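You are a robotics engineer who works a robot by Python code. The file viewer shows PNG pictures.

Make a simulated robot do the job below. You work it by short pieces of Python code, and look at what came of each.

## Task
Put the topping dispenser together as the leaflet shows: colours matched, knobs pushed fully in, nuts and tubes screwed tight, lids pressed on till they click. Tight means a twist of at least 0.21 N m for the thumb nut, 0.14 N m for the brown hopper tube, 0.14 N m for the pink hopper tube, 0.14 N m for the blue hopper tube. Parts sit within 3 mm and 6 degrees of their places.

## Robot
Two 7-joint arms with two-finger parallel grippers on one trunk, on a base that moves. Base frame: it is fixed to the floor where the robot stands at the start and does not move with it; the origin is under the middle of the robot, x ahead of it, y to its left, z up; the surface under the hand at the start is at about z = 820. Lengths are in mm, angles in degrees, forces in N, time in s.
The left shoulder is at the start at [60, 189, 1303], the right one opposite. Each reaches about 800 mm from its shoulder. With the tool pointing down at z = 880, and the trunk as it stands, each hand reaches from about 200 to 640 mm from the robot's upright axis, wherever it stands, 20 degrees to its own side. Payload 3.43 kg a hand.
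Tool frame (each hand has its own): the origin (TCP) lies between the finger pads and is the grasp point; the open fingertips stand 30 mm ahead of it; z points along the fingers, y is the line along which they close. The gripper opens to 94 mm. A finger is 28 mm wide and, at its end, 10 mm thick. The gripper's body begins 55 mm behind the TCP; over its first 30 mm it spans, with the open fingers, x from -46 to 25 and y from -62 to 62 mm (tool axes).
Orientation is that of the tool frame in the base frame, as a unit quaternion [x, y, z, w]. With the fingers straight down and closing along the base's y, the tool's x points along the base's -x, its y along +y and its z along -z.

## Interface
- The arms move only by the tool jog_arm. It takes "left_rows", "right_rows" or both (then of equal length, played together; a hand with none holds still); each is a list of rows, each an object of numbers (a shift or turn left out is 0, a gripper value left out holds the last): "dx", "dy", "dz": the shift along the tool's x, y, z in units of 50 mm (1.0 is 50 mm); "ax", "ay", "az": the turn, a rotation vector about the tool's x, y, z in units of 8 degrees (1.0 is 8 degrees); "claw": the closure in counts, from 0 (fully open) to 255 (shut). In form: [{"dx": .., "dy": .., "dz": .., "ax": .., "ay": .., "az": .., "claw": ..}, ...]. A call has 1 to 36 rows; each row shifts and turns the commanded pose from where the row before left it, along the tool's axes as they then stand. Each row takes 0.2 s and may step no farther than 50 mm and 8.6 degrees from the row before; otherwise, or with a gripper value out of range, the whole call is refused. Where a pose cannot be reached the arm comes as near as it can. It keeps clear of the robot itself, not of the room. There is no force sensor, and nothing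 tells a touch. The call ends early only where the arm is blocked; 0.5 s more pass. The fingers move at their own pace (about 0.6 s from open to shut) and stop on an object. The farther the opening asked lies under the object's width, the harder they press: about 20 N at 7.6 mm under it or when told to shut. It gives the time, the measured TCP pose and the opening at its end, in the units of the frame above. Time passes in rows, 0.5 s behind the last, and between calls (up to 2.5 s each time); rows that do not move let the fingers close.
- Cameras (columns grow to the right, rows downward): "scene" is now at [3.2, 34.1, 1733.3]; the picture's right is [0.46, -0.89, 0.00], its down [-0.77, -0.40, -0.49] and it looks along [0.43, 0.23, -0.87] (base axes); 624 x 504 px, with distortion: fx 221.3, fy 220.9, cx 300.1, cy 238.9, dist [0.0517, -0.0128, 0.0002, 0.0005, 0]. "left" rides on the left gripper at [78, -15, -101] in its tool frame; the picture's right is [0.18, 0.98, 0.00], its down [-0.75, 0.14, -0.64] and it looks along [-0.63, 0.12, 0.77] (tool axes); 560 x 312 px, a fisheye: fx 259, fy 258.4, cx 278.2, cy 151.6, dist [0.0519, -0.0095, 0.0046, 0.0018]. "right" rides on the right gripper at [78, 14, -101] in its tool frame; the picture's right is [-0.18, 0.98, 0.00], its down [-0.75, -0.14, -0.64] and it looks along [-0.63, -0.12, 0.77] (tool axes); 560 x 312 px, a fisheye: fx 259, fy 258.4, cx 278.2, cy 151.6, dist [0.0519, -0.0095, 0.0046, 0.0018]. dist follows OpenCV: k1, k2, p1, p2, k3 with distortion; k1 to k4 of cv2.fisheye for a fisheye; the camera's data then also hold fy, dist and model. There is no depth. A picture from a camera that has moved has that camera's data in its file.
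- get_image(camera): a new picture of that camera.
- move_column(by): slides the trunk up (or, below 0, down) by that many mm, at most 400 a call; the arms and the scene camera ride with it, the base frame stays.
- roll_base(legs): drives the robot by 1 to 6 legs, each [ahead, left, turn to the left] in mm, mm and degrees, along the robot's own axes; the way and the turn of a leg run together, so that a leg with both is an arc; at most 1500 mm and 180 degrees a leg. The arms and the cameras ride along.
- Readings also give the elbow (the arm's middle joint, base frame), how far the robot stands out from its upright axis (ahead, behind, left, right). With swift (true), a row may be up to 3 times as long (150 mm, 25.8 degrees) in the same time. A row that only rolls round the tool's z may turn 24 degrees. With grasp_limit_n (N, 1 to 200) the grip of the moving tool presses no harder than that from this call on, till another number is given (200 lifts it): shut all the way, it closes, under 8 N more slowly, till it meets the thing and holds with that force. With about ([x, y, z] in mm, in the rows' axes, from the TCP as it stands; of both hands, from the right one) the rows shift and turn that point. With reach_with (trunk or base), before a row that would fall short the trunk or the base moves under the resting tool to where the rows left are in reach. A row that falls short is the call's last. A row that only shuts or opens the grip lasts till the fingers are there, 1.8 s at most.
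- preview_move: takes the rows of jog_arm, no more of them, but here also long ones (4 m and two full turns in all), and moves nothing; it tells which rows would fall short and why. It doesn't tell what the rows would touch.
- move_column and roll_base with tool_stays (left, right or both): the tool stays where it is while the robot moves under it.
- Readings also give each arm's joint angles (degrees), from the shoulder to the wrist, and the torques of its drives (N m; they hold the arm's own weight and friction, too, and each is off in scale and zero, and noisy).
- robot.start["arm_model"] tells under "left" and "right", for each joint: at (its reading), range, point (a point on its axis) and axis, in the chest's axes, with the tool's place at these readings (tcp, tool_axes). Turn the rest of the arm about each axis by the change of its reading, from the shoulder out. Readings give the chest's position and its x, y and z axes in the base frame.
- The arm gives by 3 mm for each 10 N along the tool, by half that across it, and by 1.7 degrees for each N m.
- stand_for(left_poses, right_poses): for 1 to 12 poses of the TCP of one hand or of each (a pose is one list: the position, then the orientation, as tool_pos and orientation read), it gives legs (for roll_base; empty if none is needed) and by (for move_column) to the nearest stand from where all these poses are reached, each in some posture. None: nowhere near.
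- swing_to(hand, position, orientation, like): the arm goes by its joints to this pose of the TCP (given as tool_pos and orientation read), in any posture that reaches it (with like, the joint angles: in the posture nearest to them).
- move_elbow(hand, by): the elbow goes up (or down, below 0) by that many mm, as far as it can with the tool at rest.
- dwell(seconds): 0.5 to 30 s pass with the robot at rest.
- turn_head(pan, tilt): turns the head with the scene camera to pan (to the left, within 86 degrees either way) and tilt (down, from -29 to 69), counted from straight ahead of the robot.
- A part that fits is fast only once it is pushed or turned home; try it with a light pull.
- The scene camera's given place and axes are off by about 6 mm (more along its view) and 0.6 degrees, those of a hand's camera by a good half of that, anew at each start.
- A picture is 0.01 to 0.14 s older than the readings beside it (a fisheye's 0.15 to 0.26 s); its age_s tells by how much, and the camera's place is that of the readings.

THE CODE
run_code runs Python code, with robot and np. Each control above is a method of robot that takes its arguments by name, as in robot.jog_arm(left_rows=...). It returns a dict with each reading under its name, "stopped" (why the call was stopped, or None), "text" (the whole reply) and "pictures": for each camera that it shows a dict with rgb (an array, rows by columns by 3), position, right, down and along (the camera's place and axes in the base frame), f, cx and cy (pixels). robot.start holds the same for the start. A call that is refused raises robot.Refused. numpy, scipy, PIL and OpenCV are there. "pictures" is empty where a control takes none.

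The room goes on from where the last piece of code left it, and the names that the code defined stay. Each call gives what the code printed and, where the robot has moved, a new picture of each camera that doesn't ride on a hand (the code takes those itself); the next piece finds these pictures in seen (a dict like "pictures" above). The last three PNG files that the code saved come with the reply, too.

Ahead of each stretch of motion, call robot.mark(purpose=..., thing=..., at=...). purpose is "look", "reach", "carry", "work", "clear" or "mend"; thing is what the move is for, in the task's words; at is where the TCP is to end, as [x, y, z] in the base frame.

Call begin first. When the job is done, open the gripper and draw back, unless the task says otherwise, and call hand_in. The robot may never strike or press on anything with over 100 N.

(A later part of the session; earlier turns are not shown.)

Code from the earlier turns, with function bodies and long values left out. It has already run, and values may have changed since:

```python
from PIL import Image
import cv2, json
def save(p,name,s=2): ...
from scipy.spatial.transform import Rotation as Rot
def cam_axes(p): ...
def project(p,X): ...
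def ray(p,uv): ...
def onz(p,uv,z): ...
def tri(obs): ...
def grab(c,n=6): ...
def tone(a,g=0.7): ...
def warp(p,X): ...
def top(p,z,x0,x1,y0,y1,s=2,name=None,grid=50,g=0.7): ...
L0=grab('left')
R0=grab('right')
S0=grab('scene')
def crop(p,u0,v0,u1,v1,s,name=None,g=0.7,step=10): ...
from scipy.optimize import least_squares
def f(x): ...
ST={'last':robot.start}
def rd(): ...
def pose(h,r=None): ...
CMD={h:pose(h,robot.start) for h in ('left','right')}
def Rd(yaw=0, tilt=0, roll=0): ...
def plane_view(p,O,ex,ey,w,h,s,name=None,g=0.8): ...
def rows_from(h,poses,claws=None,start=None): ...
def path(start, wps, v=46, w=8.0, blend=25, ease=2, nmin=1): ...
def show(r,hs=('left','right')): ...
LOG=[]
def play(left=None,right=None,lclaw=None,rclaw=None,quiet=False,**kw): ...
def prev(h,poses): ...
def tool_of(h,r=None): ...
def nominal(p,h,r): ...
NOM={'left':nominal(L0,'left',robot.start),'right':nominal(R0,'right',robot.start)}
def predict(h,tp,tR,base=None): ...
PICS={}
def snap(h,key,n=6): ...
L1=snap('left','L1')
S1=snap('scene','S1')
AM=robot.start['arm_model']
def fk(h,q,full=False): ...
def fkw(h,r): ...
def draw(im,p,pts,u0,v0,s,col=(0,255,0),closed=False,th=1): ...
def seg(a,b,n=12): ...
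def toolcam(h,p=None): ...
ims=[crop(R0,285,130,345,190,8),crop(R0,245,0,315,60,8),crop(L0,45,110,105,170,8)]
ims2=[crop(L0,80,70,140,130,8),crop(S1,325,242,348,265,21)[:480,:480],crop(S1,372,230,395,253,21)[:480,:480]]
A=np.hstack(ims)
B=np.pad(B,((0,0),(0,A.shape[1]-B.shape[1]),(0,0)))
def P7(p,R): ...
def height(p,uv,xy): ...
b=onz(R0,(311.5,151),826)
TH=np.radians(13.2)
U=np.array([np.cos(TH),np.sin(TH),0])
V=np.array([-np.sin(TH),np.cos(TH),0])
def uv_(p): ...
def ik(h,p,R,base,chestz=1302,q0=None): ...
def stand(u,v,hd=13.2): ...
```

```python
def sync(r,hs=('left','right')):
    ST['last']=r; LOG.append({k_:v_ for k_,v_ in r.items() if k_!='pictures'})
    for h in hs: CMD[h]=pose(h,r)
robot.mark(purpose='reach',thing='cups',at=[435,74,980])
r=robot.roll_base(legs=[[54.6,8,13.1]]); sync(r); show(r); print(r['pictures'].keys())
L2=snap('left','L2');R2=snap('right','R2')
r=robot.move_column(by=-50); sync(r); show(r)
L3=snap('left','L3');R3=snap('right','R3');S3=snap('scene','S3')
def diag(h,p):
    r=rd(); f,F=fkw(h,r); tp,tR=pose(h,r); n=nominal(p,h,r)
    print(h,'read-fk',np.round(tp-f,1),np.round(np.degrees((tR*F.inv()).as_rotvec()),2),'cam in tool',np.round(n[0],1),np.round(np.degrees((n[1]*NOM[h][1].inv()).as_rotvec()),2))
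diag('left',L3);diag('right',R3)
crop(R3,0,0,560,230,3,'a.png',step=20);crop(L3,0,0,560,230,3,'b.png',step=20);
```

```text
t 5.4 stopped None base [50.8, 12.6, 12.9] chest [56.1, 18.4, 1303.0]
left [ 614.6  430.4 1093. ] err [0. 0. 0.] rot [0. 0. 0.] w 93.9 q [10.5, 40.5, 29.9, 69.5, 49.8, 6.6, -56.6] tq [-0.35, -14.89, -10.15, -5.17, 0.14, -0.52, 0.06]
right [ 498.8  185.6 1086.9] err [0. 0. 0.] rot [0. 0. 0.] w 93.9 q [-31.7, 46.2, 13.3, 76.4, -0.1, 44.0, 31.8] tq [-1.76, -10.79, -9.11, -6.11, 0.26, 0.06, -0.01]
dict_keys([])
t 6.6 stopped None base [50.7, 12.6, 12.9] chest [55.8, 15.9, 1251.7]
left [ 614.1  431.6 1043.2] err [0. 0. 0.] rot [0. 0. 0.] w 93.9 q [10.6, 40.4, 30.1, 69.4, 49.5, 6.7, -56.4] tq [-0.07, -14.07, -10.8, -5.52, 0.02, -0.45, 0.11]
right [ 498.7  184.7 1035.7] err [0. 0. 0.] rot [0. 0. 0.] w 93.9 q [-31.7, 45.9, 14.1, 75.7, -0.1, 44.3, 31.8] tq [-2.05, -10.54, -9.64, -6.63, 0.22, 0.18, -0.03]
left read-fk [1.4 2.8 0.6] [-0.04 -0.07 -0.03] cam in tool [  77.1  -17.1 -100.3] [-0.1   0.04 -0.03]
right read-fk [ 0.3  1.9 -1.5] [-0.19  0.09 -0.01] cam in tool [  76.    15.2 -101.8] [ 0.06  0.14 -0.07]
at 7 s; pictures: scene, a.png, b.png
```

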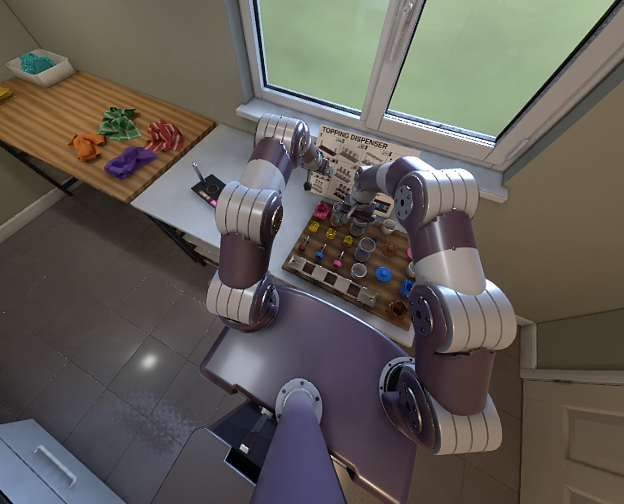

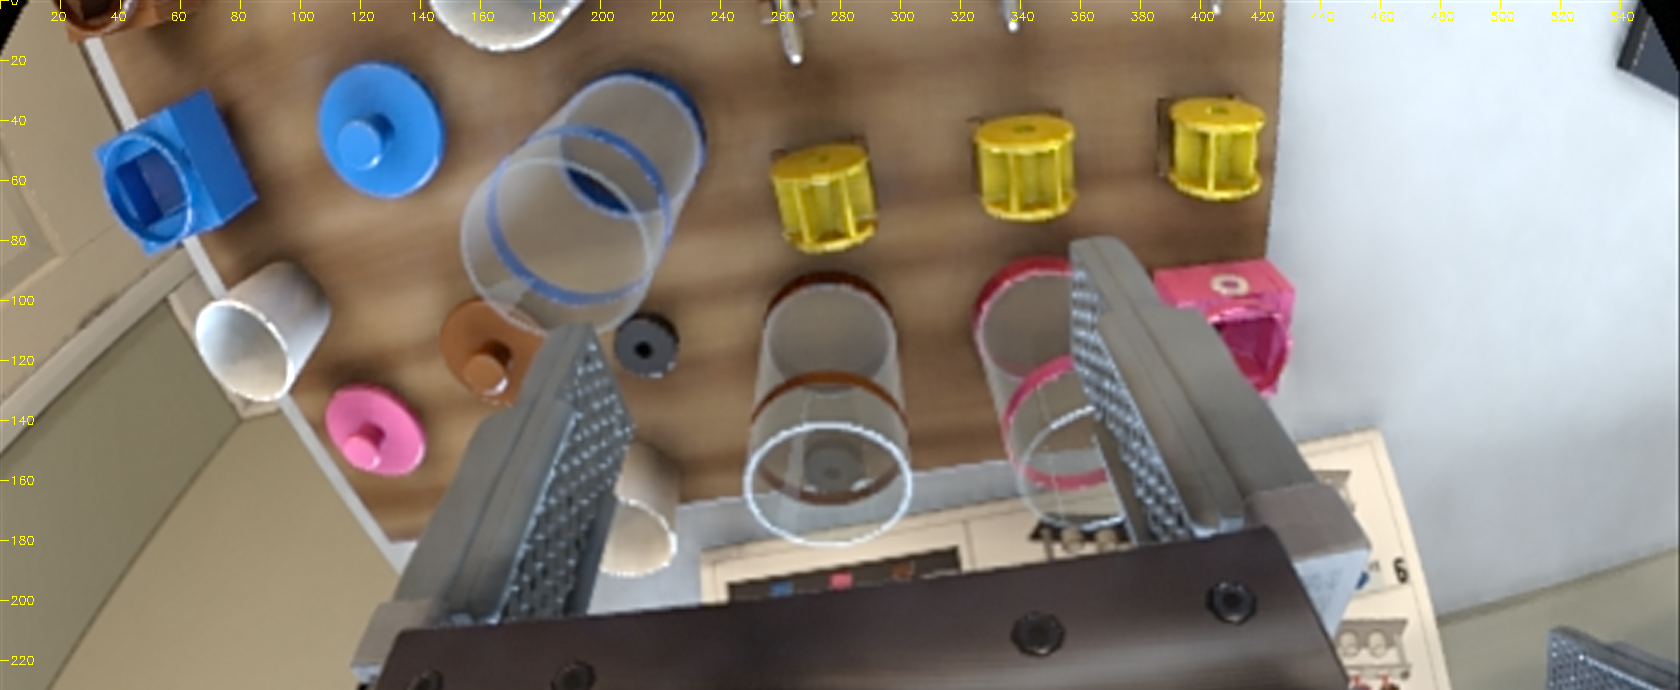

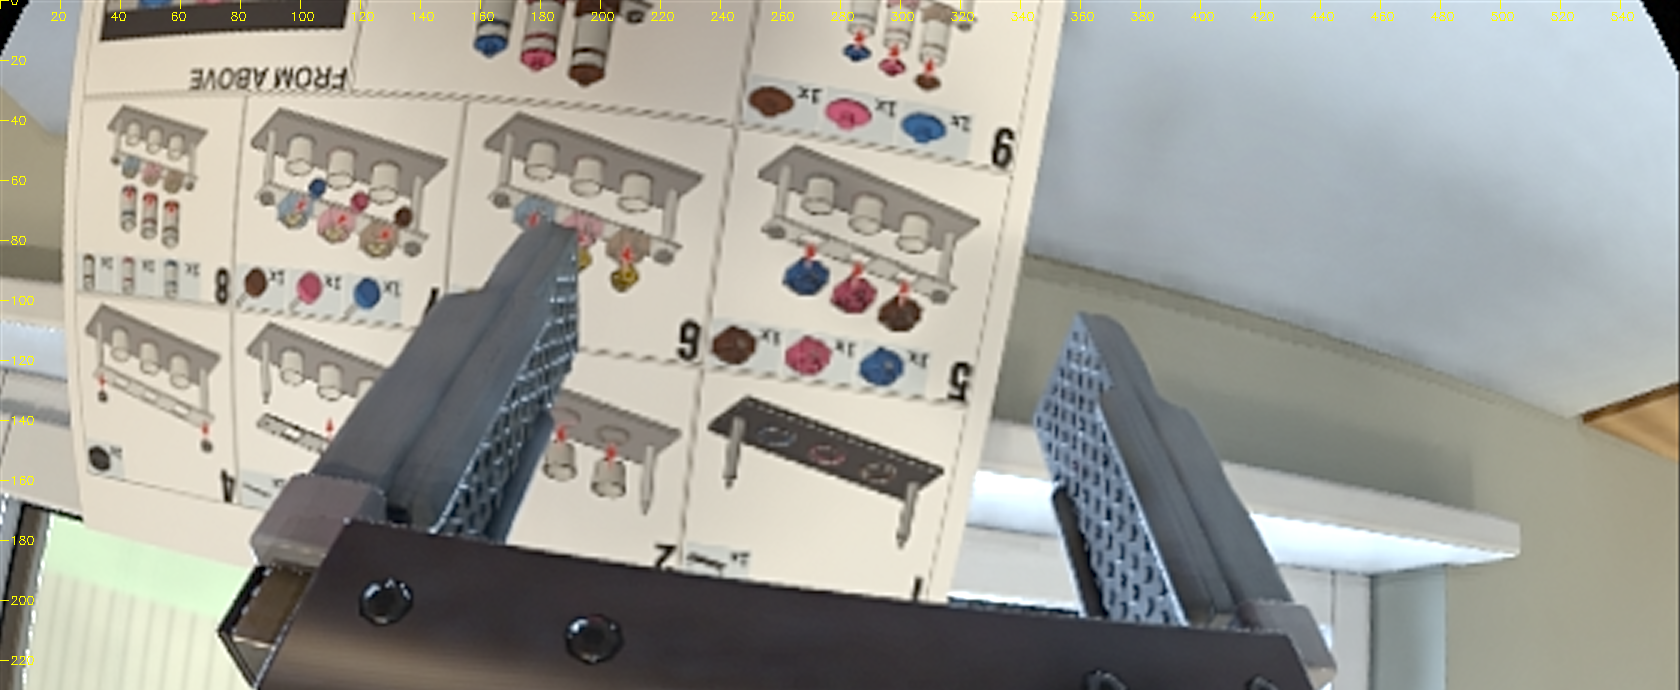

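```python
def path2(wl,wr,**kw):
    a=path(CMD['left'],wl,**kw); b=path(CMD['right'],wr,**kw); n=max(len(a),len(b)); kw['nmin']=n
    return path(CMD['left'],wl,**kw),path(CMD['right'],wr,**kw)
pl,pr=path2([([445,130,1020],Rd(13,4)),([436,74,985],Rd(13))],[([560,-60,1030],Rd(13)),([580,-88,985],Rd(13))])
r=robot.preview_move(left_rows=rows_from('left',pl),right_rows=rows_from('right',pr)); print(r['text'])
robot.mark(purpose='reach',thing='cups',at=[436,74,985])
r=play(left=pl,right=pr)
L4=snap('left','L4');R4=snap('right','R4');S4=snap('scene','S4')
diag('left',L4);diag('right',R4)
crop(R4,0,0,560,230,3,'a.png',step=20);crop(L4,0,0,560,230,3,'b.png',step=20);
```

```text
every row is in reach
t 10.3 stopped None base [50.7, 12.6, 12.9] chest [56.4, 14.0, 1254.2]
left [438.1  72.6 982. ] err [ 2.1 -1.4 -3. ] rot [ 0.1   0.13 -0.03] w 93.9 q [-33.7, 48.8, 2.9, 107.8, 0.2, 20.5, 33.4] tq [0.17, -12.92, -7.68, -3.01, 0.05, -0.06, 0.06]
right [580.4 -88.5 986.3] err [ 0.4 -0.5  1.3] rot [-0.13  0.1  -0.03] w 93.9 q [3.9, 41.4, 23.8, 84.7, -0.1, 30.1, -3.8] tq [-2.4, -9.92, -8.55, -5.15, 0.21, 0.19, 0.05]
left read-fk [ 0.   1.4 -1.8] [0.05 0.02 0.07] cam in tool [  76.8  -16.2 -102.6] [-0.04  0.2   0.21]
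right read-fk [ 0.7  1.6 -0.1] [-0.19  0.03 -0.03] cam in tool [  77.3   13.5 -100.8] [ 0.1   0.08 -0.15]
at 10 s; pictures: scene, a.png, b.png
```

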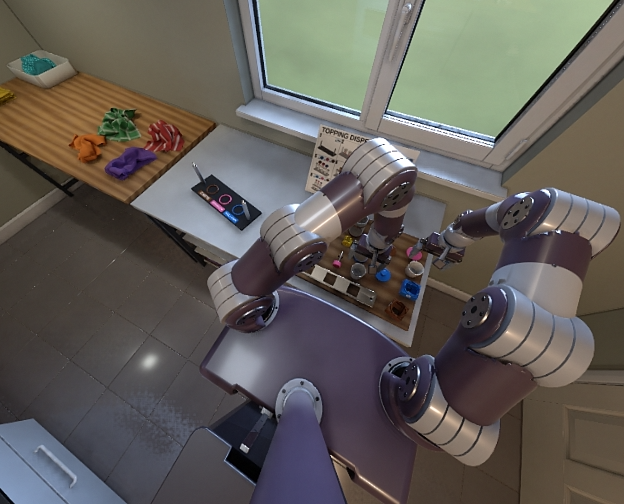

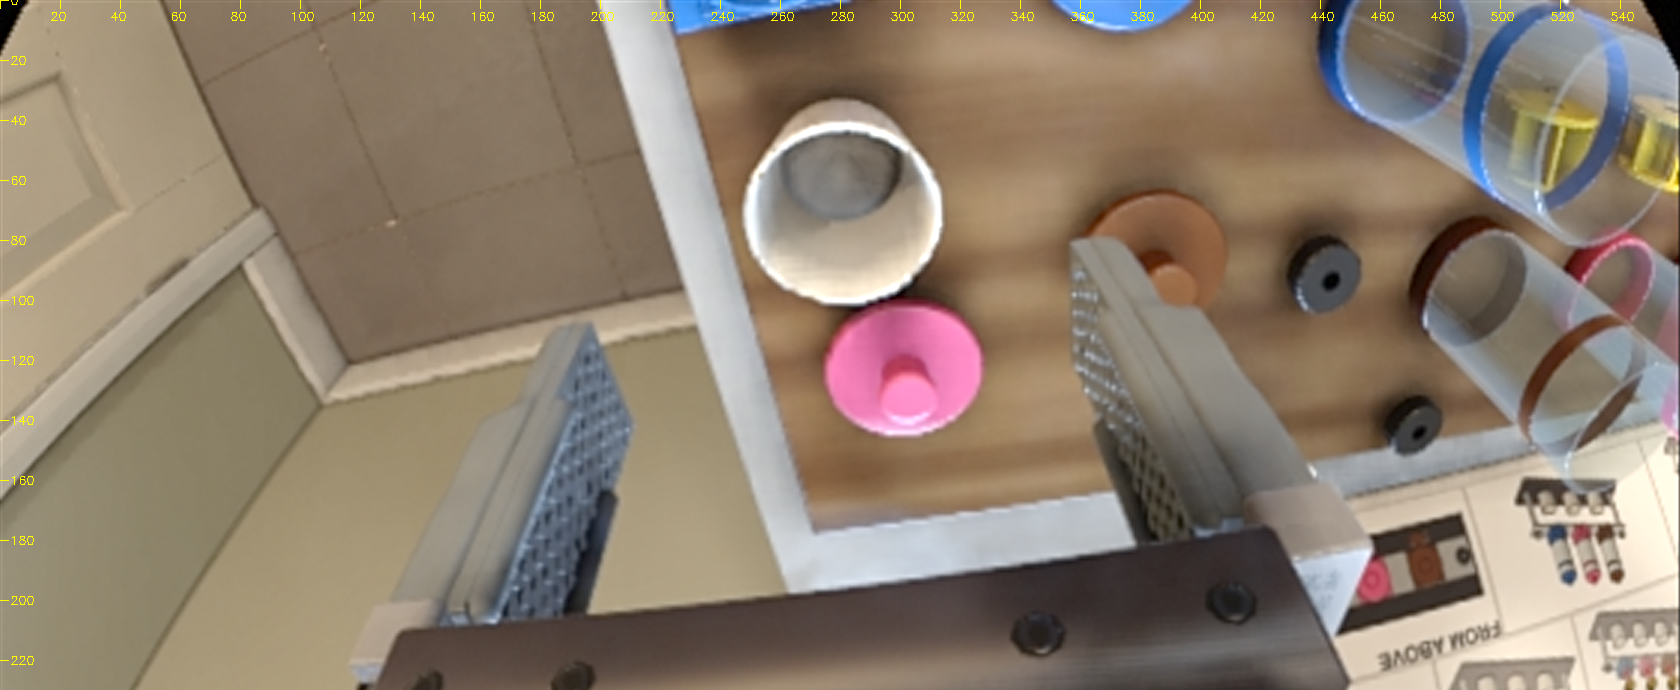

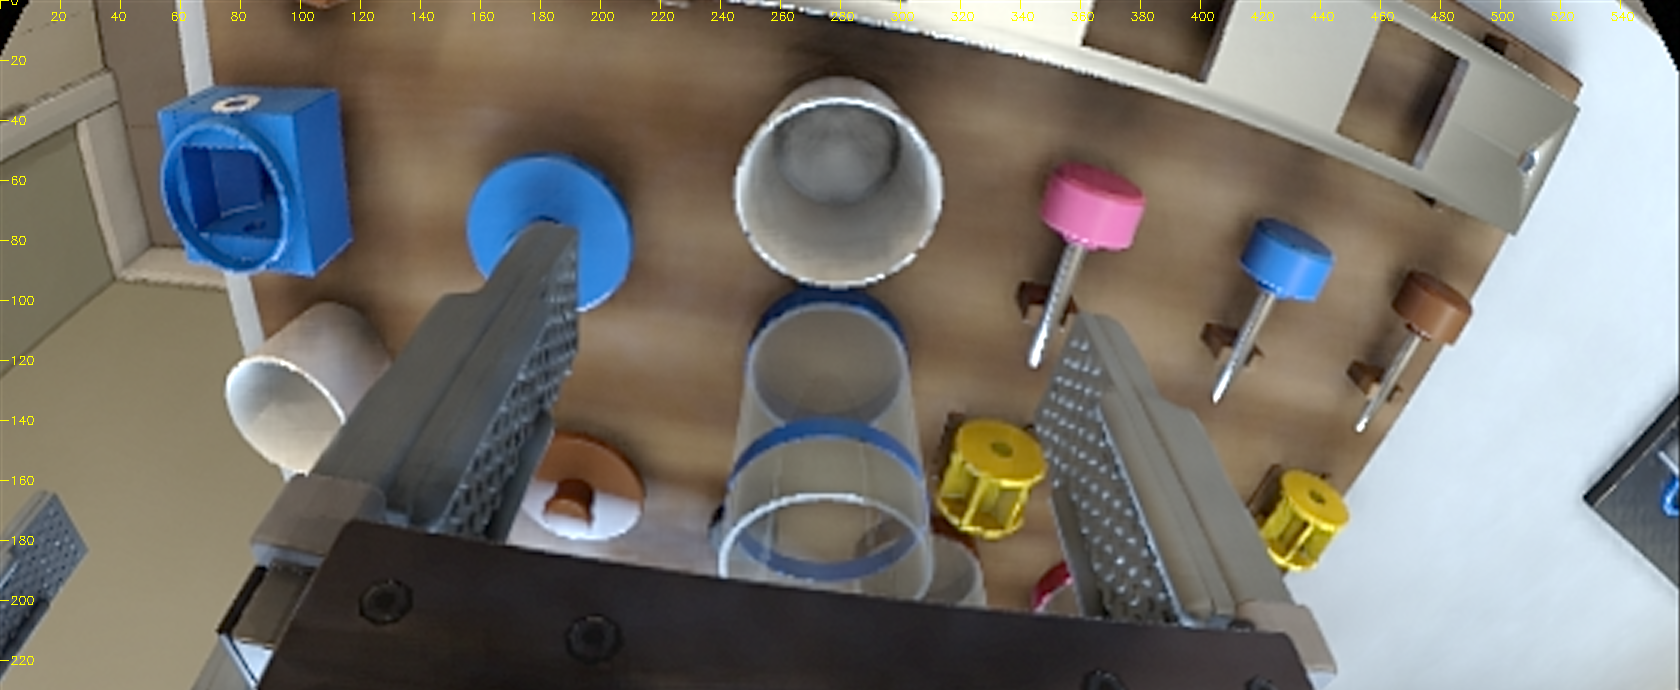

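```python
def sheet(ims,name,ncol=None):
    ncol=ncol or len(ims); H=max(i.shape[0] for i in ims); W=max(i.shape[1] for i in ims)
    ims=[np.pad(i,((0,H-i.shape[0]),(0,W-i.shape[1]),(0,0))) for i in ims]
    while len(ims)%ncol: ims.append(np.zeros_like(ims[0]))
    Image.fromarray(np.vstack([np.hstack(ims[i:i+ncol]) for i in range(0,len(ims),ncol)])).save(name)
sheet([crop(L1,165,68,200,145,12,step=5,g=0.5),crop(L3,338,98,385,175,12,step=5,g=0.5),crop(L4,338,98,385,175,12,step=5,g=0.5)],'a.png')
sheet([crop(R4,175,100,220,177,12,step=5,g=0.6),crop(R4,350,72,390,149,12,step=5,g=0.6),crop(R3,350,72,390,149,12,step=5,g=0.6)],'b.png')
def gavg(keys):
    p=dict(PICS[keys[0]]); p['rgb']=np.mean([PICS[k]['rgb'] for k in keys],0); return p
LA=gavg(['L0','L1','L2','L3','L4']);RA=gavg(['R0','R2','R3','R4'])
sheet([crop(LA,u-12,v-12,u+12,v+12,15,step=5,g=0.5) for u,v in ((128,201),(198,213),(368,231),(422,232))]+[crop(RA,u-12,v-12,u+12,v+12,15,step=5,g=0.5) for u,v in ((142,229),(191,227),(346,211),(410,201))],'c.png',4)
```

```text
at 10 s; pictures: a.png, b.png, c.png
```

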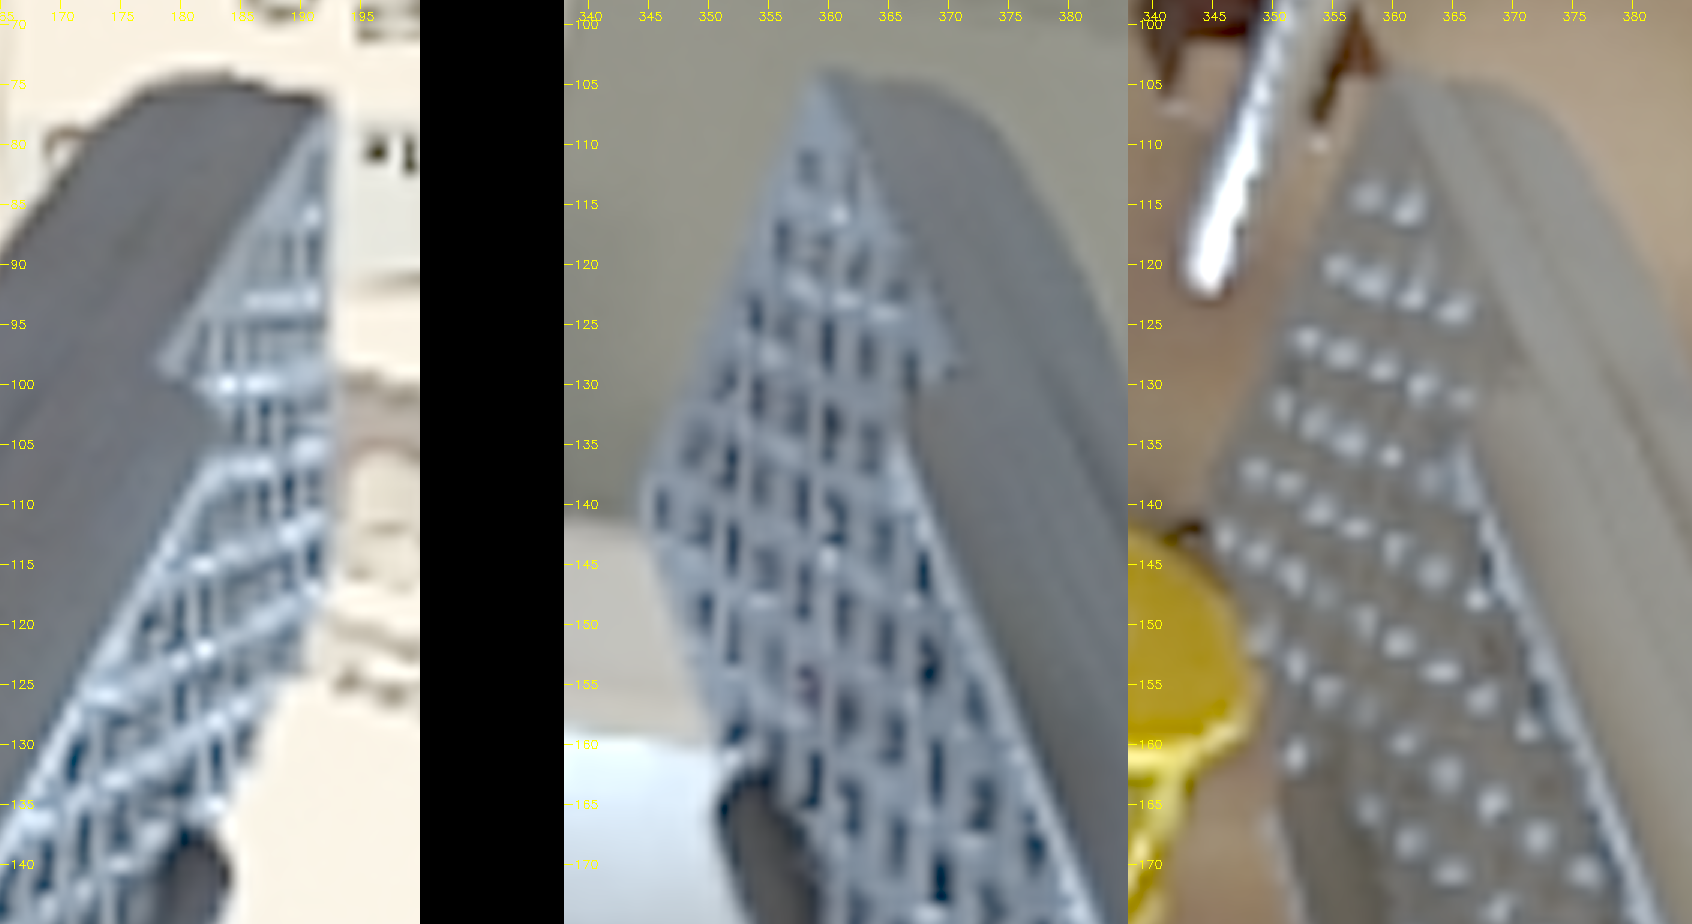

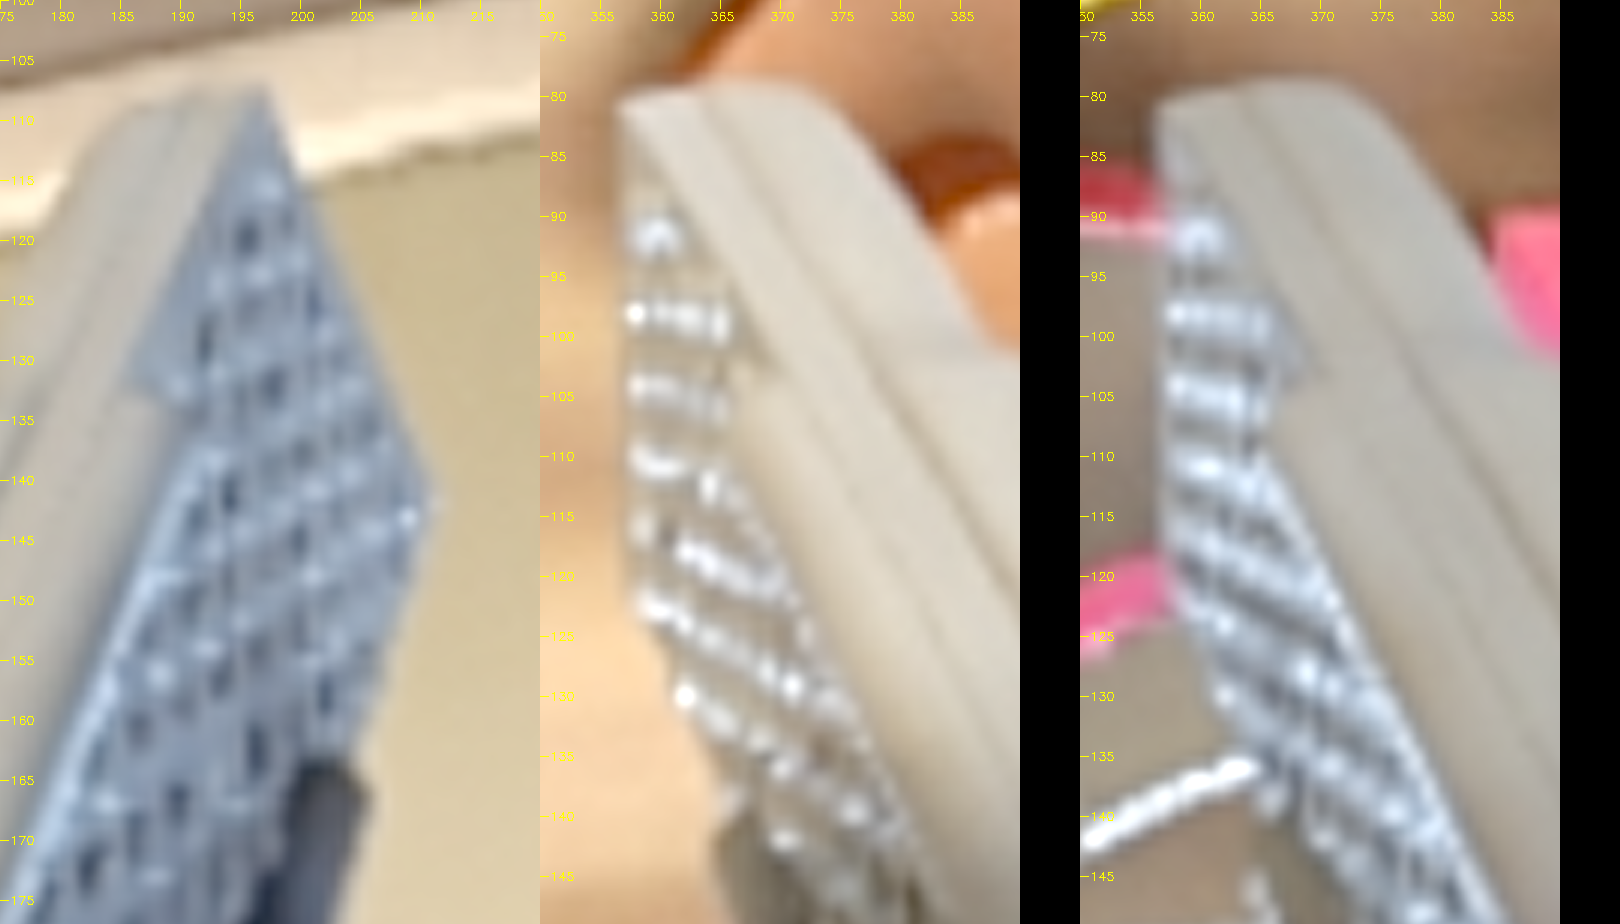

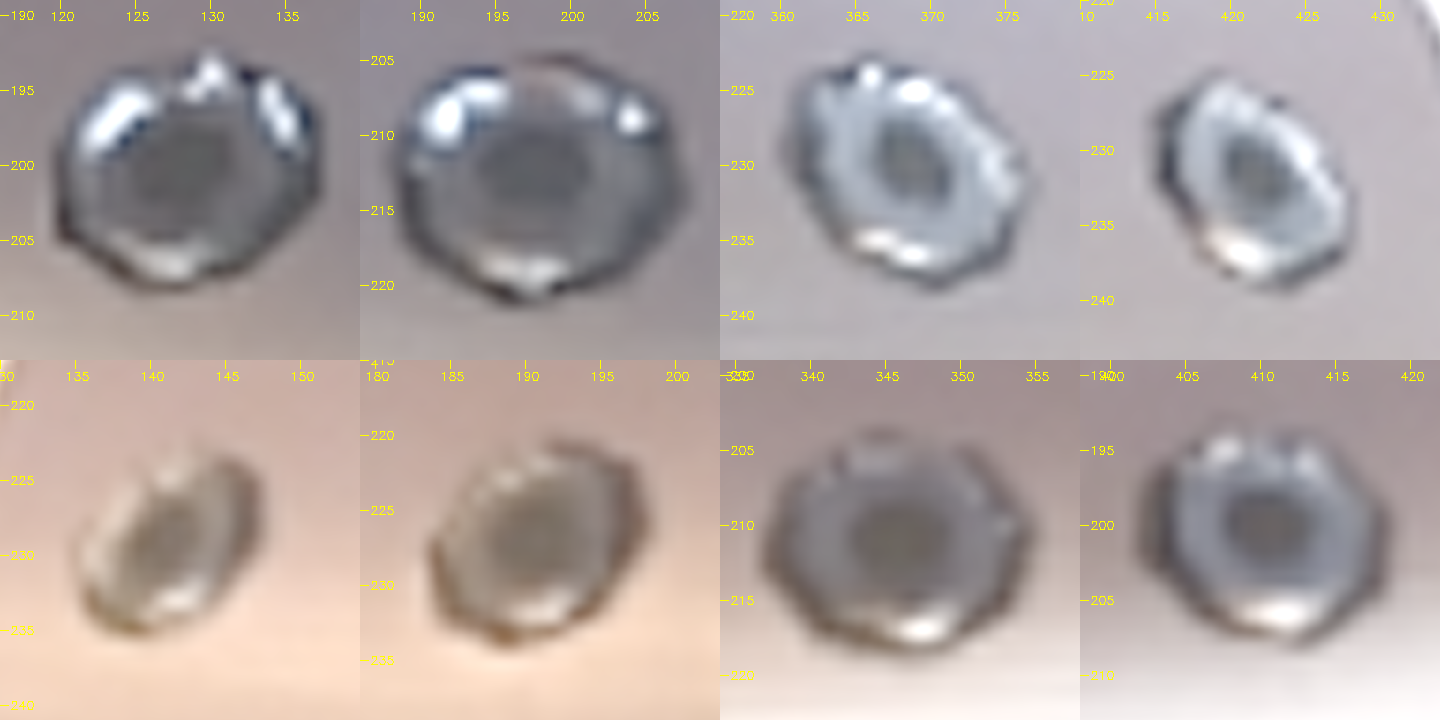

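```python
# nominal mounts (averaged from the readings)
for h,ks in (('left',['L0','L1','L2','L3','L4']),('right',['R0','R2','R3','R4'])):
    ts=[];Rs=[]
    for k in ks:
        p=PICS[k]; tp,tR=p['tool']; ts.append(tR.inv().apply(np.array(p['position'])-tp)); Rs.append(tR.inv()*Rot.from_matrix(cam_axes(p).T))
    Rm=Rot.concatenate(Rs).mean(); print(h,np.mean(ts,0),np.std(ts,0),np.round(Rm.as_matrix().T,4), np.round([np.degrees((x*Rm.inv()).as_rotvec()) for x in Rs],2))
    NOM[h]=(np.array([77.7,-15.2,-101.3]) if h=='left' else np.array([77.7,14.4,-101.3]),Rm)
FP={'left':np.array([(192.4,76.4),(192.2,119.0),(359.2,103.7),(344.3,140.3),(177.9,98.8),(371.2,129.2),(128.2,200.4),(197.7,212.4),(368.8,230.2),(421.7,231.5)]),
    'right':np.array([(196.9,107.0),(211.3,142.0),(356.4,80.4),(357.2,120.5),(185.6,131.7),(369.5,103.0),(141.4,229.2),(190.8,227.1),(345.9,210.8),(410.3,200.1)])}
def mountcam(h,m):
    t,R=NOM[h]; M=(Rot.from_rotvec(np.radians(m[3:]))*R).as_matrix(); p={k:L0[k] for k in ('f','fy','cx','cy','dist','model')}
    p.update(position=t+m[:3],right=M[:,0],down=M[:,1],along=M[:,2]); return p
def fpts(g):
    gap,w,z1,bx,bz,a,b,g1,zt,c=g
    return np.array([(w,-gap,zt),(-w,-gap,zt),(w,gap,zt),(-w,gap,zt),(w,-g1,z1),(w,g1,z1),(bx,c-a,bz),(bx,c-b,bz),(bx,c+b,bz),(bx,c+a,bz)])
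def fres(x,sg):
    g=x[12:]; r=[]
    for i,h in enumerate(('left','right')):
        m=x[6*i:6*i+6]; r+=list((project(mountcam(h,m),fpts(g))-FP[h]).ravel()/0.4)+list(m[:3]/2.5)+list(m[3:]/0.3)
    return np.r_[r,(g[0]-47)/sg,(g[1]-14)/0.5,(g[8]-30)/0.5,g[9]/0.2]
for sg in (0.05,5):
    s=least_squares(fres,np.r_[np.zeros(12),47,14,5,25,-60,40,25,47,30,0],args=(sg,))
    print(np.round(s.x[:6],2),np.round(s.x[6:12],2),np.round(s.x[12:],2),s.cost); print(np.round(s.fun*0.4,1))
    print(np.round(np.sqrt(np.diag(np.linalg.inv(s.jac.T@s.jac))),2))
```

```text
left [  77.00355206  -16.48491251 -101.49696718] [0.20722859 0.59272599 1.22393424] [[ 1.841e-01  9.829e-01 -2.000e-04]
 [-7.535e-01  1.410e-01 -6.422e-01]
 [-6.312e-01  1.184e-01  7.665e-01]] [[ 0.05 -0.07 -0.05]
 [-0.02 -0.1   0.03]
 [-0.    0.07 -0.05]
 [-0.05 -0.03 -0.08]
 [ 0.02  0.13  0.16]]
right [  77.15311026   14.68242071 -101.27782429] [0.90244608 0.91580459 0.42813502] [[-0.1836  0.983  -0.0023]
 [-0.7532 -0.1422 -0.6423]
 [-0.6317 -0.1162  0.7665]] [[-0.05 -0.11  0.09]
 [-0.01  0.11 -0.05]
 [ 0.01  0.03  0.02]
 [ 0.05 -0.03 -0.06]]
[-3.46  3.74  3.98 -0.03  0.17  0.11] [ 1.43 -0.85 -0.01 -0.17 -0.15 -0.19] [ 47.01  13.67   4.3   24.47 -62.58  38.47  21.12  46.68  29.84   0.1 ] 10.292929706939619
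[ 0.1  0.   0.2 -0.7 -0.1  0.  -0.4  0.5  0.2  0.1  0.1 -0.1 -0.   0.2
 -0.1  0.3 -0.1 -0.4  0.1 -0.  -0.6  0.6  0.6 -0.   0.2  0.1 -0.1 -0.
  0.2  0.3  0.3  0.  -0.  -0.2 -0.2  0.2 -0.  -0.2 -0.  -0.1  0.  -0.2
  0.   0.1 -0.1  0.1  0.2 -0.1 -0.  -0.2 -0.2 -0.3  0.1 -0.3 -0.1  0.2]
[0.49 0.39 0.6  0.12 0.2  0.12 0.5  0.44 0.61 0.13 0.21 0.13 0.05 0.1
 0.57 0.82 0.76 0.58 0.32 0.18 0.48 0.14]
[-2.22  3.53  1.98 -0.03  0.18  0.11] [ 2.75 -0.62 -2.09 -0.17 -0.14 -0.19] [ 47.83  13.89   4.03  24.85 -63.98  39.14  21.49  47.48  30.     0.1 ] 9.147974480143922
[ 0.   0.   0.2 -0.7 -0.1  0.1 -0.4  0.5  0.2  0.1  0.1 -0.1 -0.   0.2
 -0.1  0.3 -0.1 -0.4  0.1 -0.  -0.4  0.6  0.3 -0.   0.2  0.1 -0.2 -0.
  0.1  0.3  0.3  0.   0.  -0.2 -0.2  0.2 -0.  -0.2 -0.  -0.1  0.  -0.2
  0.   0.1 -0.1  0.1  0.4 -0.1 -0.3 -0.2 -0.2 -0.3  0.1 -0.1  0.   0.2]
[0.96 0.42 1.45 0.12 0.2  0.12 1.01 0.47 1.5  0.13 0.21 0.13 0.54 0.18
 0.6  0.87 1.2  0.73 0.41 0.56 0.49 0.14]
at 10 s; pictures: none, as the robot has not moved
```

```python
lib=r'''
import numpy as np, cv2
from scipy.ndimage import map_coordinates, gaussian_filter
from scipy.spatial.transform import Rotation as Rot
PAR={}; PRI={}
class Track(dict):
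    def __init__(s,d): s.d=d; s.used=set()
    def __getitem__(s,k): s.used.add(k); return s.d[k]
def setp(prefix,sig=None,**kw):
    for k,v in kw.items():
        n=prefix+'.'+k
        if isinstance(v,tuple): PAR[n]=float(v[0]); PRI[n]=(float(v[0]),v[1])
        else: PAR[n]=float(v); PRI[n]=(float(v),sig or 20.)
def getp(prefix): return {k[len(prefix)+1:]:round(v,2) for k,v in PAR.items() if k.startswith(prefix+'.')}
SIX=('x','y','z','a','b','c')
def six(P,n): return np.array([P[n+'.'+k] for k in SIX])
def toolpose(key,P=None):
    P=PAR if P is None else P; p=PICS[key]; d=six(P,key); tp,tR=p['est']
    return tp+d[:3], Rot.from_rotvec(np.radians(d[3:]))*tR
def cam(key,P=None):
    P=PAR if P is None else P; p=PICS[key]; h=p['hand']
    q={k:p[k] for k in ('f','fy','cx','cy','dist','model','rgb')}
    if h=='scene':
        m=six(P,'mscene'); M=Rot.from_matrix(cam_axes(p).T); pos=np.array(p['position'])+M.apply(m[:3])+six(P,key)[:3]
        M=(Rot.from_rotvec(np.radians(six(P,key)[3:]))*M*Rot.from_rotvec(np.radians(m[3:]))).as_matrix()
    else:
        tp,tR=toolpose(key,P); m=six(P,'m'+h); t,R=NOM[h]
        pos=tp+tR.apply(t+m[:3]); M=(tR*Rot.from_rotvec(np.radians(m[3:]))*R).as_matrix()
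    q.update(position=pos,right=M[:,0],down=M[:,1],along=M[:,2]); return q
def register(key,sp=0.8,sr=0.07):
    p=PICS[key]; h=p['hand']
    if h!='scene':
        t,R=NOM[h]; Rc=Rot.from_matrix(cam_axes(p).T)*R.inv(); tp,tR=p['tool']
        Rm=Rot.concatenate([Rc,tR]).mean(); pc=np.array(p['position'])-Rm.apply(t); p['campos_tcp']=pc
        p['est']=((tp+pc)/2,Rm)
    setp(key,x=(0,sp),y=(0,sp),z=(0,sp),a=(0,sr),b=(0,sr),c=(0,sr))
def hitbox(o,d,lo,hi):
    with np.errstate(divide='ignore',invalid='ignore'):
        t1=(np.array(lo)-o)/d; t2=(np.array(hi)-o)/d
    tn=np.minimum(t1,t2).max(1); tf=np.maximum(t1,t2).min(1)
    return (tn<tf)&(tf>0)&(tn<0.995)
def hitcyl(o,d,c,r,z0,z1):
    a=(d[:,:2]**2).sum(1); e=o[:2]-np.array(c); b=d[:,:2]@e; cc=e@e-r*r; D=b*b-a*cc
    s=np.sqrt(np.maximum(D,0)); ta=(-b-s)/a; tb=(-b+s)/a
    u1=(z0-o[2])/d[:,2]; u2=(z1-o[2])/d[:,2]
    tn=np.maximum(ta,np.minimum(u1,u2)); tf=np.minimum(tb,np.maximum(u1,u2))
    return (D>0)&(tn<tf)&(tf>0)&(tn<0.995)
def visible(key,X,occ=()):
    c=cam(key); p=PICS[key]; o=c['position']; uv=project(c,X); H,W=p['rgb'].shape[:2]
    ok=(uv[:,0]>4)&(uv[:,0]<W-5)&(uv[:,1]>3)&(uv[:,1]<H-4)
    if p['hand']!='scene':
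        ok&=np.hypot(uv[:,0]-278,uv[:,1]-152)<290
        tp,tR=toolpose(key); ot=tR.inv().apply(o-tp); d=tR.inv().apply(X-o); g=p['width']/2
        ok&=~hitbox(ot,d,(-46,-75,-130),(26,75,-54))
        for s in (-1,1):
            for y0,y1,z0,z1,w in ((g-0.7,g+12,4,31,15),(g-4,g+22,-60,6,15),(g-2,g+30,-60,-42,18)):
                ys=sorted((s*y0,s*y1)); ok&=~hitbox(ot,d,(-w,ys[0],z0),(w,ys[1],z1))
    for oc in occ: ok&=~hitcyl(o,X-o,*oc)
    return ok
class Ob:
    def __init__(s,key,f,name='',sel=None,occ=(),pol=None,w=1.,R=None):
        s.key,s.f,s.name,s.sel,s.occ,s.pol,s.w,s.R=key,f,name,sel,occ,pol,w,R; s.idx=np.array([],int)
    def pts(s,P,c):
        return s.f(P,c['position'])
    def search(s,R=3,thr=3):
        R=s.R or R
        c=cam(s.key); X=s.pts(PAR,c); uv=project(c,X); p=PICS[s.key]
        if 'sm' not in p: p['sm']=gaussian_filter(np.sqrt(np.clip(p['rgb'],0,255))*16,(0.5,0.5,0))
        t=np.gradient(uv,axis=0); t/=np.linalg.norm(t,axis=1)[:,None]+1e-9; n=np.stack([t[:,1],-t[:,0]],1)
        ok=visible(s.key,X,s.occ)
        if s.sel is not None: ok&=s.sel(X,c['position'],uv)
        k=np.arange(-R-0.5,R+0.51,0.125); prof=0
        for dt in (-0.8,0,0.8):
            q=uv[:,None,:]+k[None,:,None]*n[:,None,:]+dt*t[:,None,:]
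            prof=prof+np.stack([map_coordinates(p['sm'][...,ch],[q[...,1],q[...,0]],order=3,mode='nearest',prefilter=False) for ch in range(3)],-1)/3
        G=(prof[:,8:]-prof[:,:-8]); kk=k[4:-4]
        g=np.linalg.norm(G,axis=-1)/1.73 if s.pol is None else G@(np.array(s.pol,float)/np.linalg.norm(s.pol))/1.73
        sc=g*np.exp(-0.5*(kk/(R*0.9))**2); pk=np.zeros_like(g,bool); pk[:,1:-1]=(g[:,1:-1]>=g[:,2:])&(g[:,1:-1]>=g[:,:-2])
        sc=np.where(pk,sc,-1); j=sc.argmax(1); i=np.arange(len(j)); ok&=(sc[i,j]>0)&(g[i,j]>thr)
        s.idx=np.where(ok)[0]; s.n=n[s.idx]; s.tg=(uv+kk[j][:,None]*n)[s.idx]
        ln=np.linalg.norm(np.gradient(uv,axis=0),axis=1)[s.idx]; s.wt=s.w*np.sqrt(np.minimum(ln/4,1))/0.45
    def res(s,P):
        if len(s.idx)==0: return np.zeros(0)
        c=cam(s.key,P); return ((project(c,s.pts(P,c)[s.idx])-s.tg)*s.n).sum(1)*s.wt
class Pt:
    def __init__(s,key,f,uv,sig=0.5,name=''): s.key,s.f,s.tg,s.sig,s.name=key,f,np.array(uv,float).reshape(-1,2),sig,name
    def search(s,*a,**k): pass
    def res(s,P): return (project(cam(s.key,P),np.array(s.f(P)).reshape(-1,3))-s.tg).ravel()/s.sig
class Fn:
    key=None;name='fn';plain=True
    def __init__(s,f): s.res=f
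    def search(s,*a,**k): pass
def solve(obs,free,Rs=(4,2.5,1.5),its=3,verbose=True,thr=3):
    names=[k for k in PAR if any(k==f or k.startswith(f+'.') for f in free)]; ix={k:i for i,k in enumerate(names)}
    for R in Rs:
        for o in obs: o.search(R,thr)
        for it in range(its):
            Hs=np.zeros((len(names),)*2); b=np.zeros(len(names))
            for k in names:
                m,sg=PRI[k]; Hs[ix[k],ix[k]]+=1/sg**2; b[ix[k]]-=(PAR[k]-m)/sg**2
            for o in obs:
                T=Track(PAR); r=o.res(T)
                if len(r)==0: continue
                dep=[k for k in T.used if k in ix]
                if not dep: continue
                J=np.zeros((len(r),len(dep)))
                for j,k in enumerate(dep):
                    v=PAR[k]; PAR[k]=v+1e-3; J[:,j]=(o.res(PAR)-r)/1e-3; PAR[k]=v
                w=np.ones(len(r)) if getattr(o,'plain',False) else 1/(1+(r/max(1.3,R*0.8))**2); ii=[ix[k] for k in dep]
                Hs[np.ix_(ii,ii)]+=J.T@(J*w[:,None]); b[ii]-=J.T@(w*r)
            d=np.linalg.solve(Hs,b)
            for k in names: PAR[k]+=d[ix[k]]
    sd=dict(zip(names,np.sqrt(np.diag(np.linalg.inv(Hs)))))
    if verbose:
        for f in free:
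            print(f,' '.join('%s=%.2f(%.2f)'%(k[len(f)+1:],PAR[k],sd[k]) for k in names if k==f or k.startswith(f+'.')))
    return sd
def view(key,obs,box=None,s=None,g=0.6,extra=(),dots=True,size=700):
    c=cam(key); os_=[o for o in obs if o.key==key and isinstance(o,Ob)]
    if box is None:
        uv=np.vstack([project(c,o.pts(PAR,c)) for o in os_]+[project(c,e) for e in extra]); H,W=c['rgb'].shape[:2]
        box=(int(max(0,uv[:,0].min()-10)),int(max(0,uv[:,1].min()-10)),int(min(W,uv[:,0].max()+10)),int(min(H,uv[:,1].max()+10)))
    s=s or min(14,size/max(box[2]-box[0],box[3]-box[1]))
    im=crop(c,*box,s,g=g,step=10 if s>4 else 20)
    for o in os_:
        draw(im,c,o.pts(PAR,c),box[0],box[1],s,(0,255,0))
        if dots and len(o.idx):
            for q in (o.tg-box[:2])*s: cv2.circle(im,(int(round(q[0])),int(round(q[1]))),1,(255,0,0),-1)
    for e in extra: draw(im,c,e,box[0],box[1],s,(0,255,255))
    cv2.putText(im,key,(im.shape[1]-60,im.shape[0]-8),0,0.5,(255,255,255),1)
    return im
def circ(c,r,n=60,a0=0,a1=360,ex=(1,0,0),ey=(0,1,0)):
    a=np.radians(np.linspace(a0,a1,n)); return np.array(c,float)+r*(np.cos(a)[:,None]*np.array(ex)+np.sin(a)[:,None]*np.array(ey))
def val(P,e):
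    if isinstance(e,str): return P[e]
    if isinstance(e,(tuple,list)): return sum(val(P,x) for x in e)
    return e(P) if callable(e) else e
def hcirc(n,r,z,half=0,N=60):
    # horizontal circle round part n; half=1 near side only, -1 far side only
    def f(P,o):
        c=np.array([P[n+'.x'],P[n+'.y'],val(P,z)]); rr=val(P,r)
        if half==0: return circ(c,rr,N,0,360-360/N)
        a=np.degrees(np.arctan2(o[1]-c[1],o[0]-c[0]))+(0 if half>0 else 180); return circ(c,rr,N//2,a-70,a+70)
    return f
'''
open('lib.py','w').write(lib); exec(lib)
for k in ('S0','S1'): PICS[k]['hand']='scene'
for k in PICS: register(k)
setp('mleft',x=(0,2.5),y=(0,2.5),z=(0,2.5),a=(0,.3),b=(0,.3),c=(0,.3));setp('mright',x=(0,2.5),y=(0,2.5),z=(0,2.5),a=(0,.3),b=(0,.3),c=(0,.3));setp('mscene',x=(0,5),y=(0,5),z=(0,5),a=(0,.5),b=(0,.5),c=(0,.5))
GN=['gap','w','z1','bx','bz','a','b','g1','zt','c']
setp('g',gap=(47,1.0),w=(14,.5),z1=4,bx=25,bz=-62,a=38,b=21,g1=47,zt=(30,.5),c=(0,.2))
FING=[Fn(lambda P,h=h:(project(mountcam(h,six(P,'m'+h)),fpts([P['g.'+k] for k in GN]))-FP[h]).ravel()/0.4) for h in ('left','right')]
solve(FING,['mleft','mright','g'],Rs=(1,),its=6);
print('cupA',tri([(cam('L0'),(106.2,105.5)),(cam('R0'),(279.5,5)),(cam('L4'),(279.5,64))]))
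print('cupB',tri([(cam('L0'),(65.5,152)),(cam('R3'),(81.5,116.5)),(cam('R4'),(281,71))]))
print('lid pink knob',tri([(cam('R0'),(228,157)),(cam('R3'),(121,150)),(cam('R4'),(302.5,133))]))
print('lid brown knob',tri([(cam('R0'),(271,126.5)),(cam('R3'),(162,124.5)),(cam('R4'),(390,95.5))]))
print('lid blue knob',tri([(cam('L0'),(88,122.5)),(cam('R0'),(229,63)),(cam('R3'),(120,48.5))]))
print('nut1',tri([(cam('R0'),(318,111)),(cam('R3'),(214.5,116.5)),(cam('R4'),(443.5,93.5))]))
print('nut2',tri([(cam('R3'),(277.5,157)),(cam('R4'),(472.5,144))]))
print('blue tube top',tri([(cam('R0'),(320,82)),(cam('R3'),(186,83))]))
print('brown tube top',tri([(cam('R3'),(276,161.5)),(cam('R4'),(535,143))]))
print('pink tube top',tri([(cam('R0'),(456.5,120)),(cam('R3'),(363,156))]))
print('tray corner',tri([(cam('R0'),(230,186.5)),(cam('R4'),(271,177.5))]))
```

```text
mleft x=-2.50(0.87) y=3.58(0.42) z=2.43(1.31) a=-0.03(0.12) b=0.18(0.20) c=0.11(0.12)
mright x=2.45(0.92) y=-0.67(0.47) z=-1.62(1.35) a=-0.17(0.13) b=-0.14(0.21) c=-0.19(0.13)
g gap=47.64(0.48) w=13.84(0.17) z1=4.09(0.59) bx=24.76(0.86) bz=-63.66(1.12) a=38.99(0.70) b=21.41(0.39) g1=47.30(0.50) zt=29.97(0.49) c=0.10(0.14)
cupA (array([435.86172289,  74.85277927, 878.09573121]), [array([0.2, 0.6]), array([ 0. , -0.4]), array([-0.3, -1.2])])
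cupB (array([584.97583521, -86.68937259, 877.59422752]), [array([0.3, 0.3]), array([-0.2, -0.1]), array([-0.4, -0.8])])
lid pink knob (array([665.69592847, -57.67393025, 854.60498588]), [array([-0.4,  0.3]), array([0.4, 0.8]), array([ 0.2, -1.4])])
lid brown knob (array([612.43009549,  29.80174269, 858.18072597]), [array([-0.1, -0.9]), array([-0.1,  0.4]), array([0. , 0.8])])
lid blue knob (array([502.58840949,  -6.89392471, 853.01737072]), [array([-0.4, -0. ]), array([-0.1, -0.3]), array([0.8, 0.5])])
nut1 (array([605.94229091, 104.31490337, 846.54770216]), [array([-0.4, -0.1]), array([0.4, 0.5]), array([ 0.1, -0.4])])
nut2 (array([675.56764587, 192.11867184, 846.27489585]), [array([0. , 0.7]), array([-0.1, -0.8])])
blue tube top (array([514.71417128, 104.1398074 , 934.54279785]), [array([-0.1, -0.6]), array([-0. ,  0.7])])
brown tube top (array([605.81465569, 187.51427487, 932.85982037]), [array([0. , 0.6]), array([-0. , -0.6])])
pink tube top (array([577.36542275, 272.33676502, 952.52984525]), [array([-0.2, -0.5]), array([0.1, 0.7])])
tray corner (array([770.6177266 , -90.59709895, 824.3363338 ]), [array([0. , 0.2]), array([ 0. , -0.3])])
at 10 s; pictures: none, as the robot has not moved
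```

```python
# leaflet features
setp('lf',d=(0,30),yaw=(14.3,5),t=(30,5))
def lfframe(P):
    y=np.radians(P['lf.yaw']);t=np.radians(P['lf.t']); e=np.array([np.sin(y),-np.cos(y),0]); n=np.array([np.cos(y),np.sin(y),0]); up=n*np.sin(t)+np.array([0,0,np.cos(t)])
    return np.array([778,337,952.])+P['lf.d']*np.cross(up,e),e,up
def lfrect(key,s=1.5):
    O,e,up=lfframe(PAR); a=np.arange(int(440*s))/s-220; b=160-np.arange(int(320*s))/s
    X=O+a[None,:,None]*e+b[:,None,None]*up; c=cam(key); im=warp(c,X).mean(2)
    m=visible(key,X.reshape(-1,3),[((PAR[t+'.x'],PAR[t+'.y']),33,826,940) for t in ('tpink','tbrown','tblue')]).reshape(im.shape)
    return im,m,X
setp('tpink',x=582,y=276);setp('tbrown',x=606,y=187.5);setp('tblue',x=514.7,y=104)
def lfmatch(ref,keys,rad=9,hw=16):
    A,mA,X=lfrect(ref); er=lambda m:cv2.erode(m.astype(np.uint8),np.ones((2*hw+5,2*hw+5)))
    An=A/gaussian_filter(A,20)
    pts=cv2.goodFeaturesToTrack(cv2.GaussianBlur(An.astype(np.float32),(0,0),1.5),70,0.03,22,mask=er(mA)).reshape(-1,2).astype(int)
    out=[]
    for k in keys:
        B,mB,_=lfrect(k); mB=er(mB); a_,b_=[],[]
        for u,v in pts:
            if min(u,v)<hw+rad+1 or u>=A.shape[1]-hw-rad-1 or v>=A.shape[0]-hw-rad-1 or not mB[v,u]: continue
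            T=cv2.GaussianBlur(A,(0,0),1.2)[v-hw:v+hw+1,u-hw:u+hw+1]; S=cv2.GaussianBlur(B,(0,0),1.2)[v-hw-rad:v+hw+rad+1,u-hw-rad:u+hw+rad+1]
            M=cv2.matchTemplate(S,T,cv2.TM_CCOEFF_NORMED); j,i=np.unravel_index(M.argmax(),M.shape)
            if M[j,i]<0.88 or min(i,j)==0 or max(i,j)==2*rad: continue
            dx=(M[j,i-1]-M[j,i+1])/(2*(M[j,i-1]-2*M[j,i]+M[j,i+1])); dy=(M[j-1,i]-M[j+1,i])/(2*(M[j-1,i]-2*M[j,i]+M[j+1,i]))
            Xb=X[v,u]+(i-rad+dx)*(X[0,1]-X[0,0])+(j-rad+dy)*(X[1,0]-X[0,0])
            a_.append(project(cam(ref),X[v,u]));b_.append(project(cam(k),Xb))
        print(ref,k,len(a_))
        if len(a_)>2:
            a_=np.array(a_)
            def f(P,a_=a_):
                O,e,up=lfframe(P); n=np.cross(up,e); c=cam(ref,P); v=ray(c,a_); return c['position']+v*(((O-c['position'])@n)/(v@n))[:,None]
            out.append(Pt(k,f,b_,0.4,'lf'))
    return out
LF=lfmatch('L1',['L2','L3','R0','R2','R3','R4'],14)+lfmatch('L2',['R0','R2','R3'],14)
setp('cup',r=(27,3),z=(878,5)); setp('cupA',x=435.9,y=74.9);setp('cupB',x=585,y=-86.7);setp('cupC',x=698,y=88)
setp('lid',r=(31,3),z=(838,5),rk=(9,2),zk=(855,4));setp('lblue',x=502.6,y=-6.9);setp('lbrown',x=612.4,y=29.8);setp('lpink',x=665.7,y=-57.7)
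setp('nut',r=(14,2),z=(846,4));setp('nut1',x=606,y=104.3);setp('nut2',x=675.6,y=192.1)
setp('tube',r=(29,2),z=(934,5))
OB=[]
def add(n,r,z,keys,**kw):
    for k in keys: OB.append(Ob(k,hcirc(n,r,z,kw.get('half',0)),n,**{a:b for a,b in kw.items() if a!='half'}))
add('cupA','cup.r','cup.z',['L0','L4','R0','R2','R3'],pol=(-1,-1,-1))
add('cupB','cup.r','cup.z',['L0','L4','R2','R3','R4'],pol=(-1,-1,-1))
add('cupC','cup.r','cup.z',['R0','R2','R3'],pol=(-1,-1,-1))
sheet([view(k,[o for o in OB if o.name==n],size=400) for k,n in (('L4','cupA'),('R4','cupB'),('L0','cupA'),('L4','cupB'),('R0','cupC'),('R3','cupB'))],'a.png',3)
o=OB[1];o.search();print(len(o.idx),o.n[:2],o.tg[:2])
```

```text
code16:15: RuntimeWarning: invalid value encountered in divide
  An=A/gaussian_filter(A,20)
L1 L2 37
L1 L3 38
L1 R0 8
L1 R2 0
L1 R3 0
L1 R4 0
L2 R0 6
L2 R2 0
L2 R3 0
37 [[ 0.30730777 -0.95161018]
 [ 0.2626812  -0.96488268]] [[266.4990163   90.52462417]
 [269.51672658  91.89193456]]
at 10 s; pictures: a.png
```

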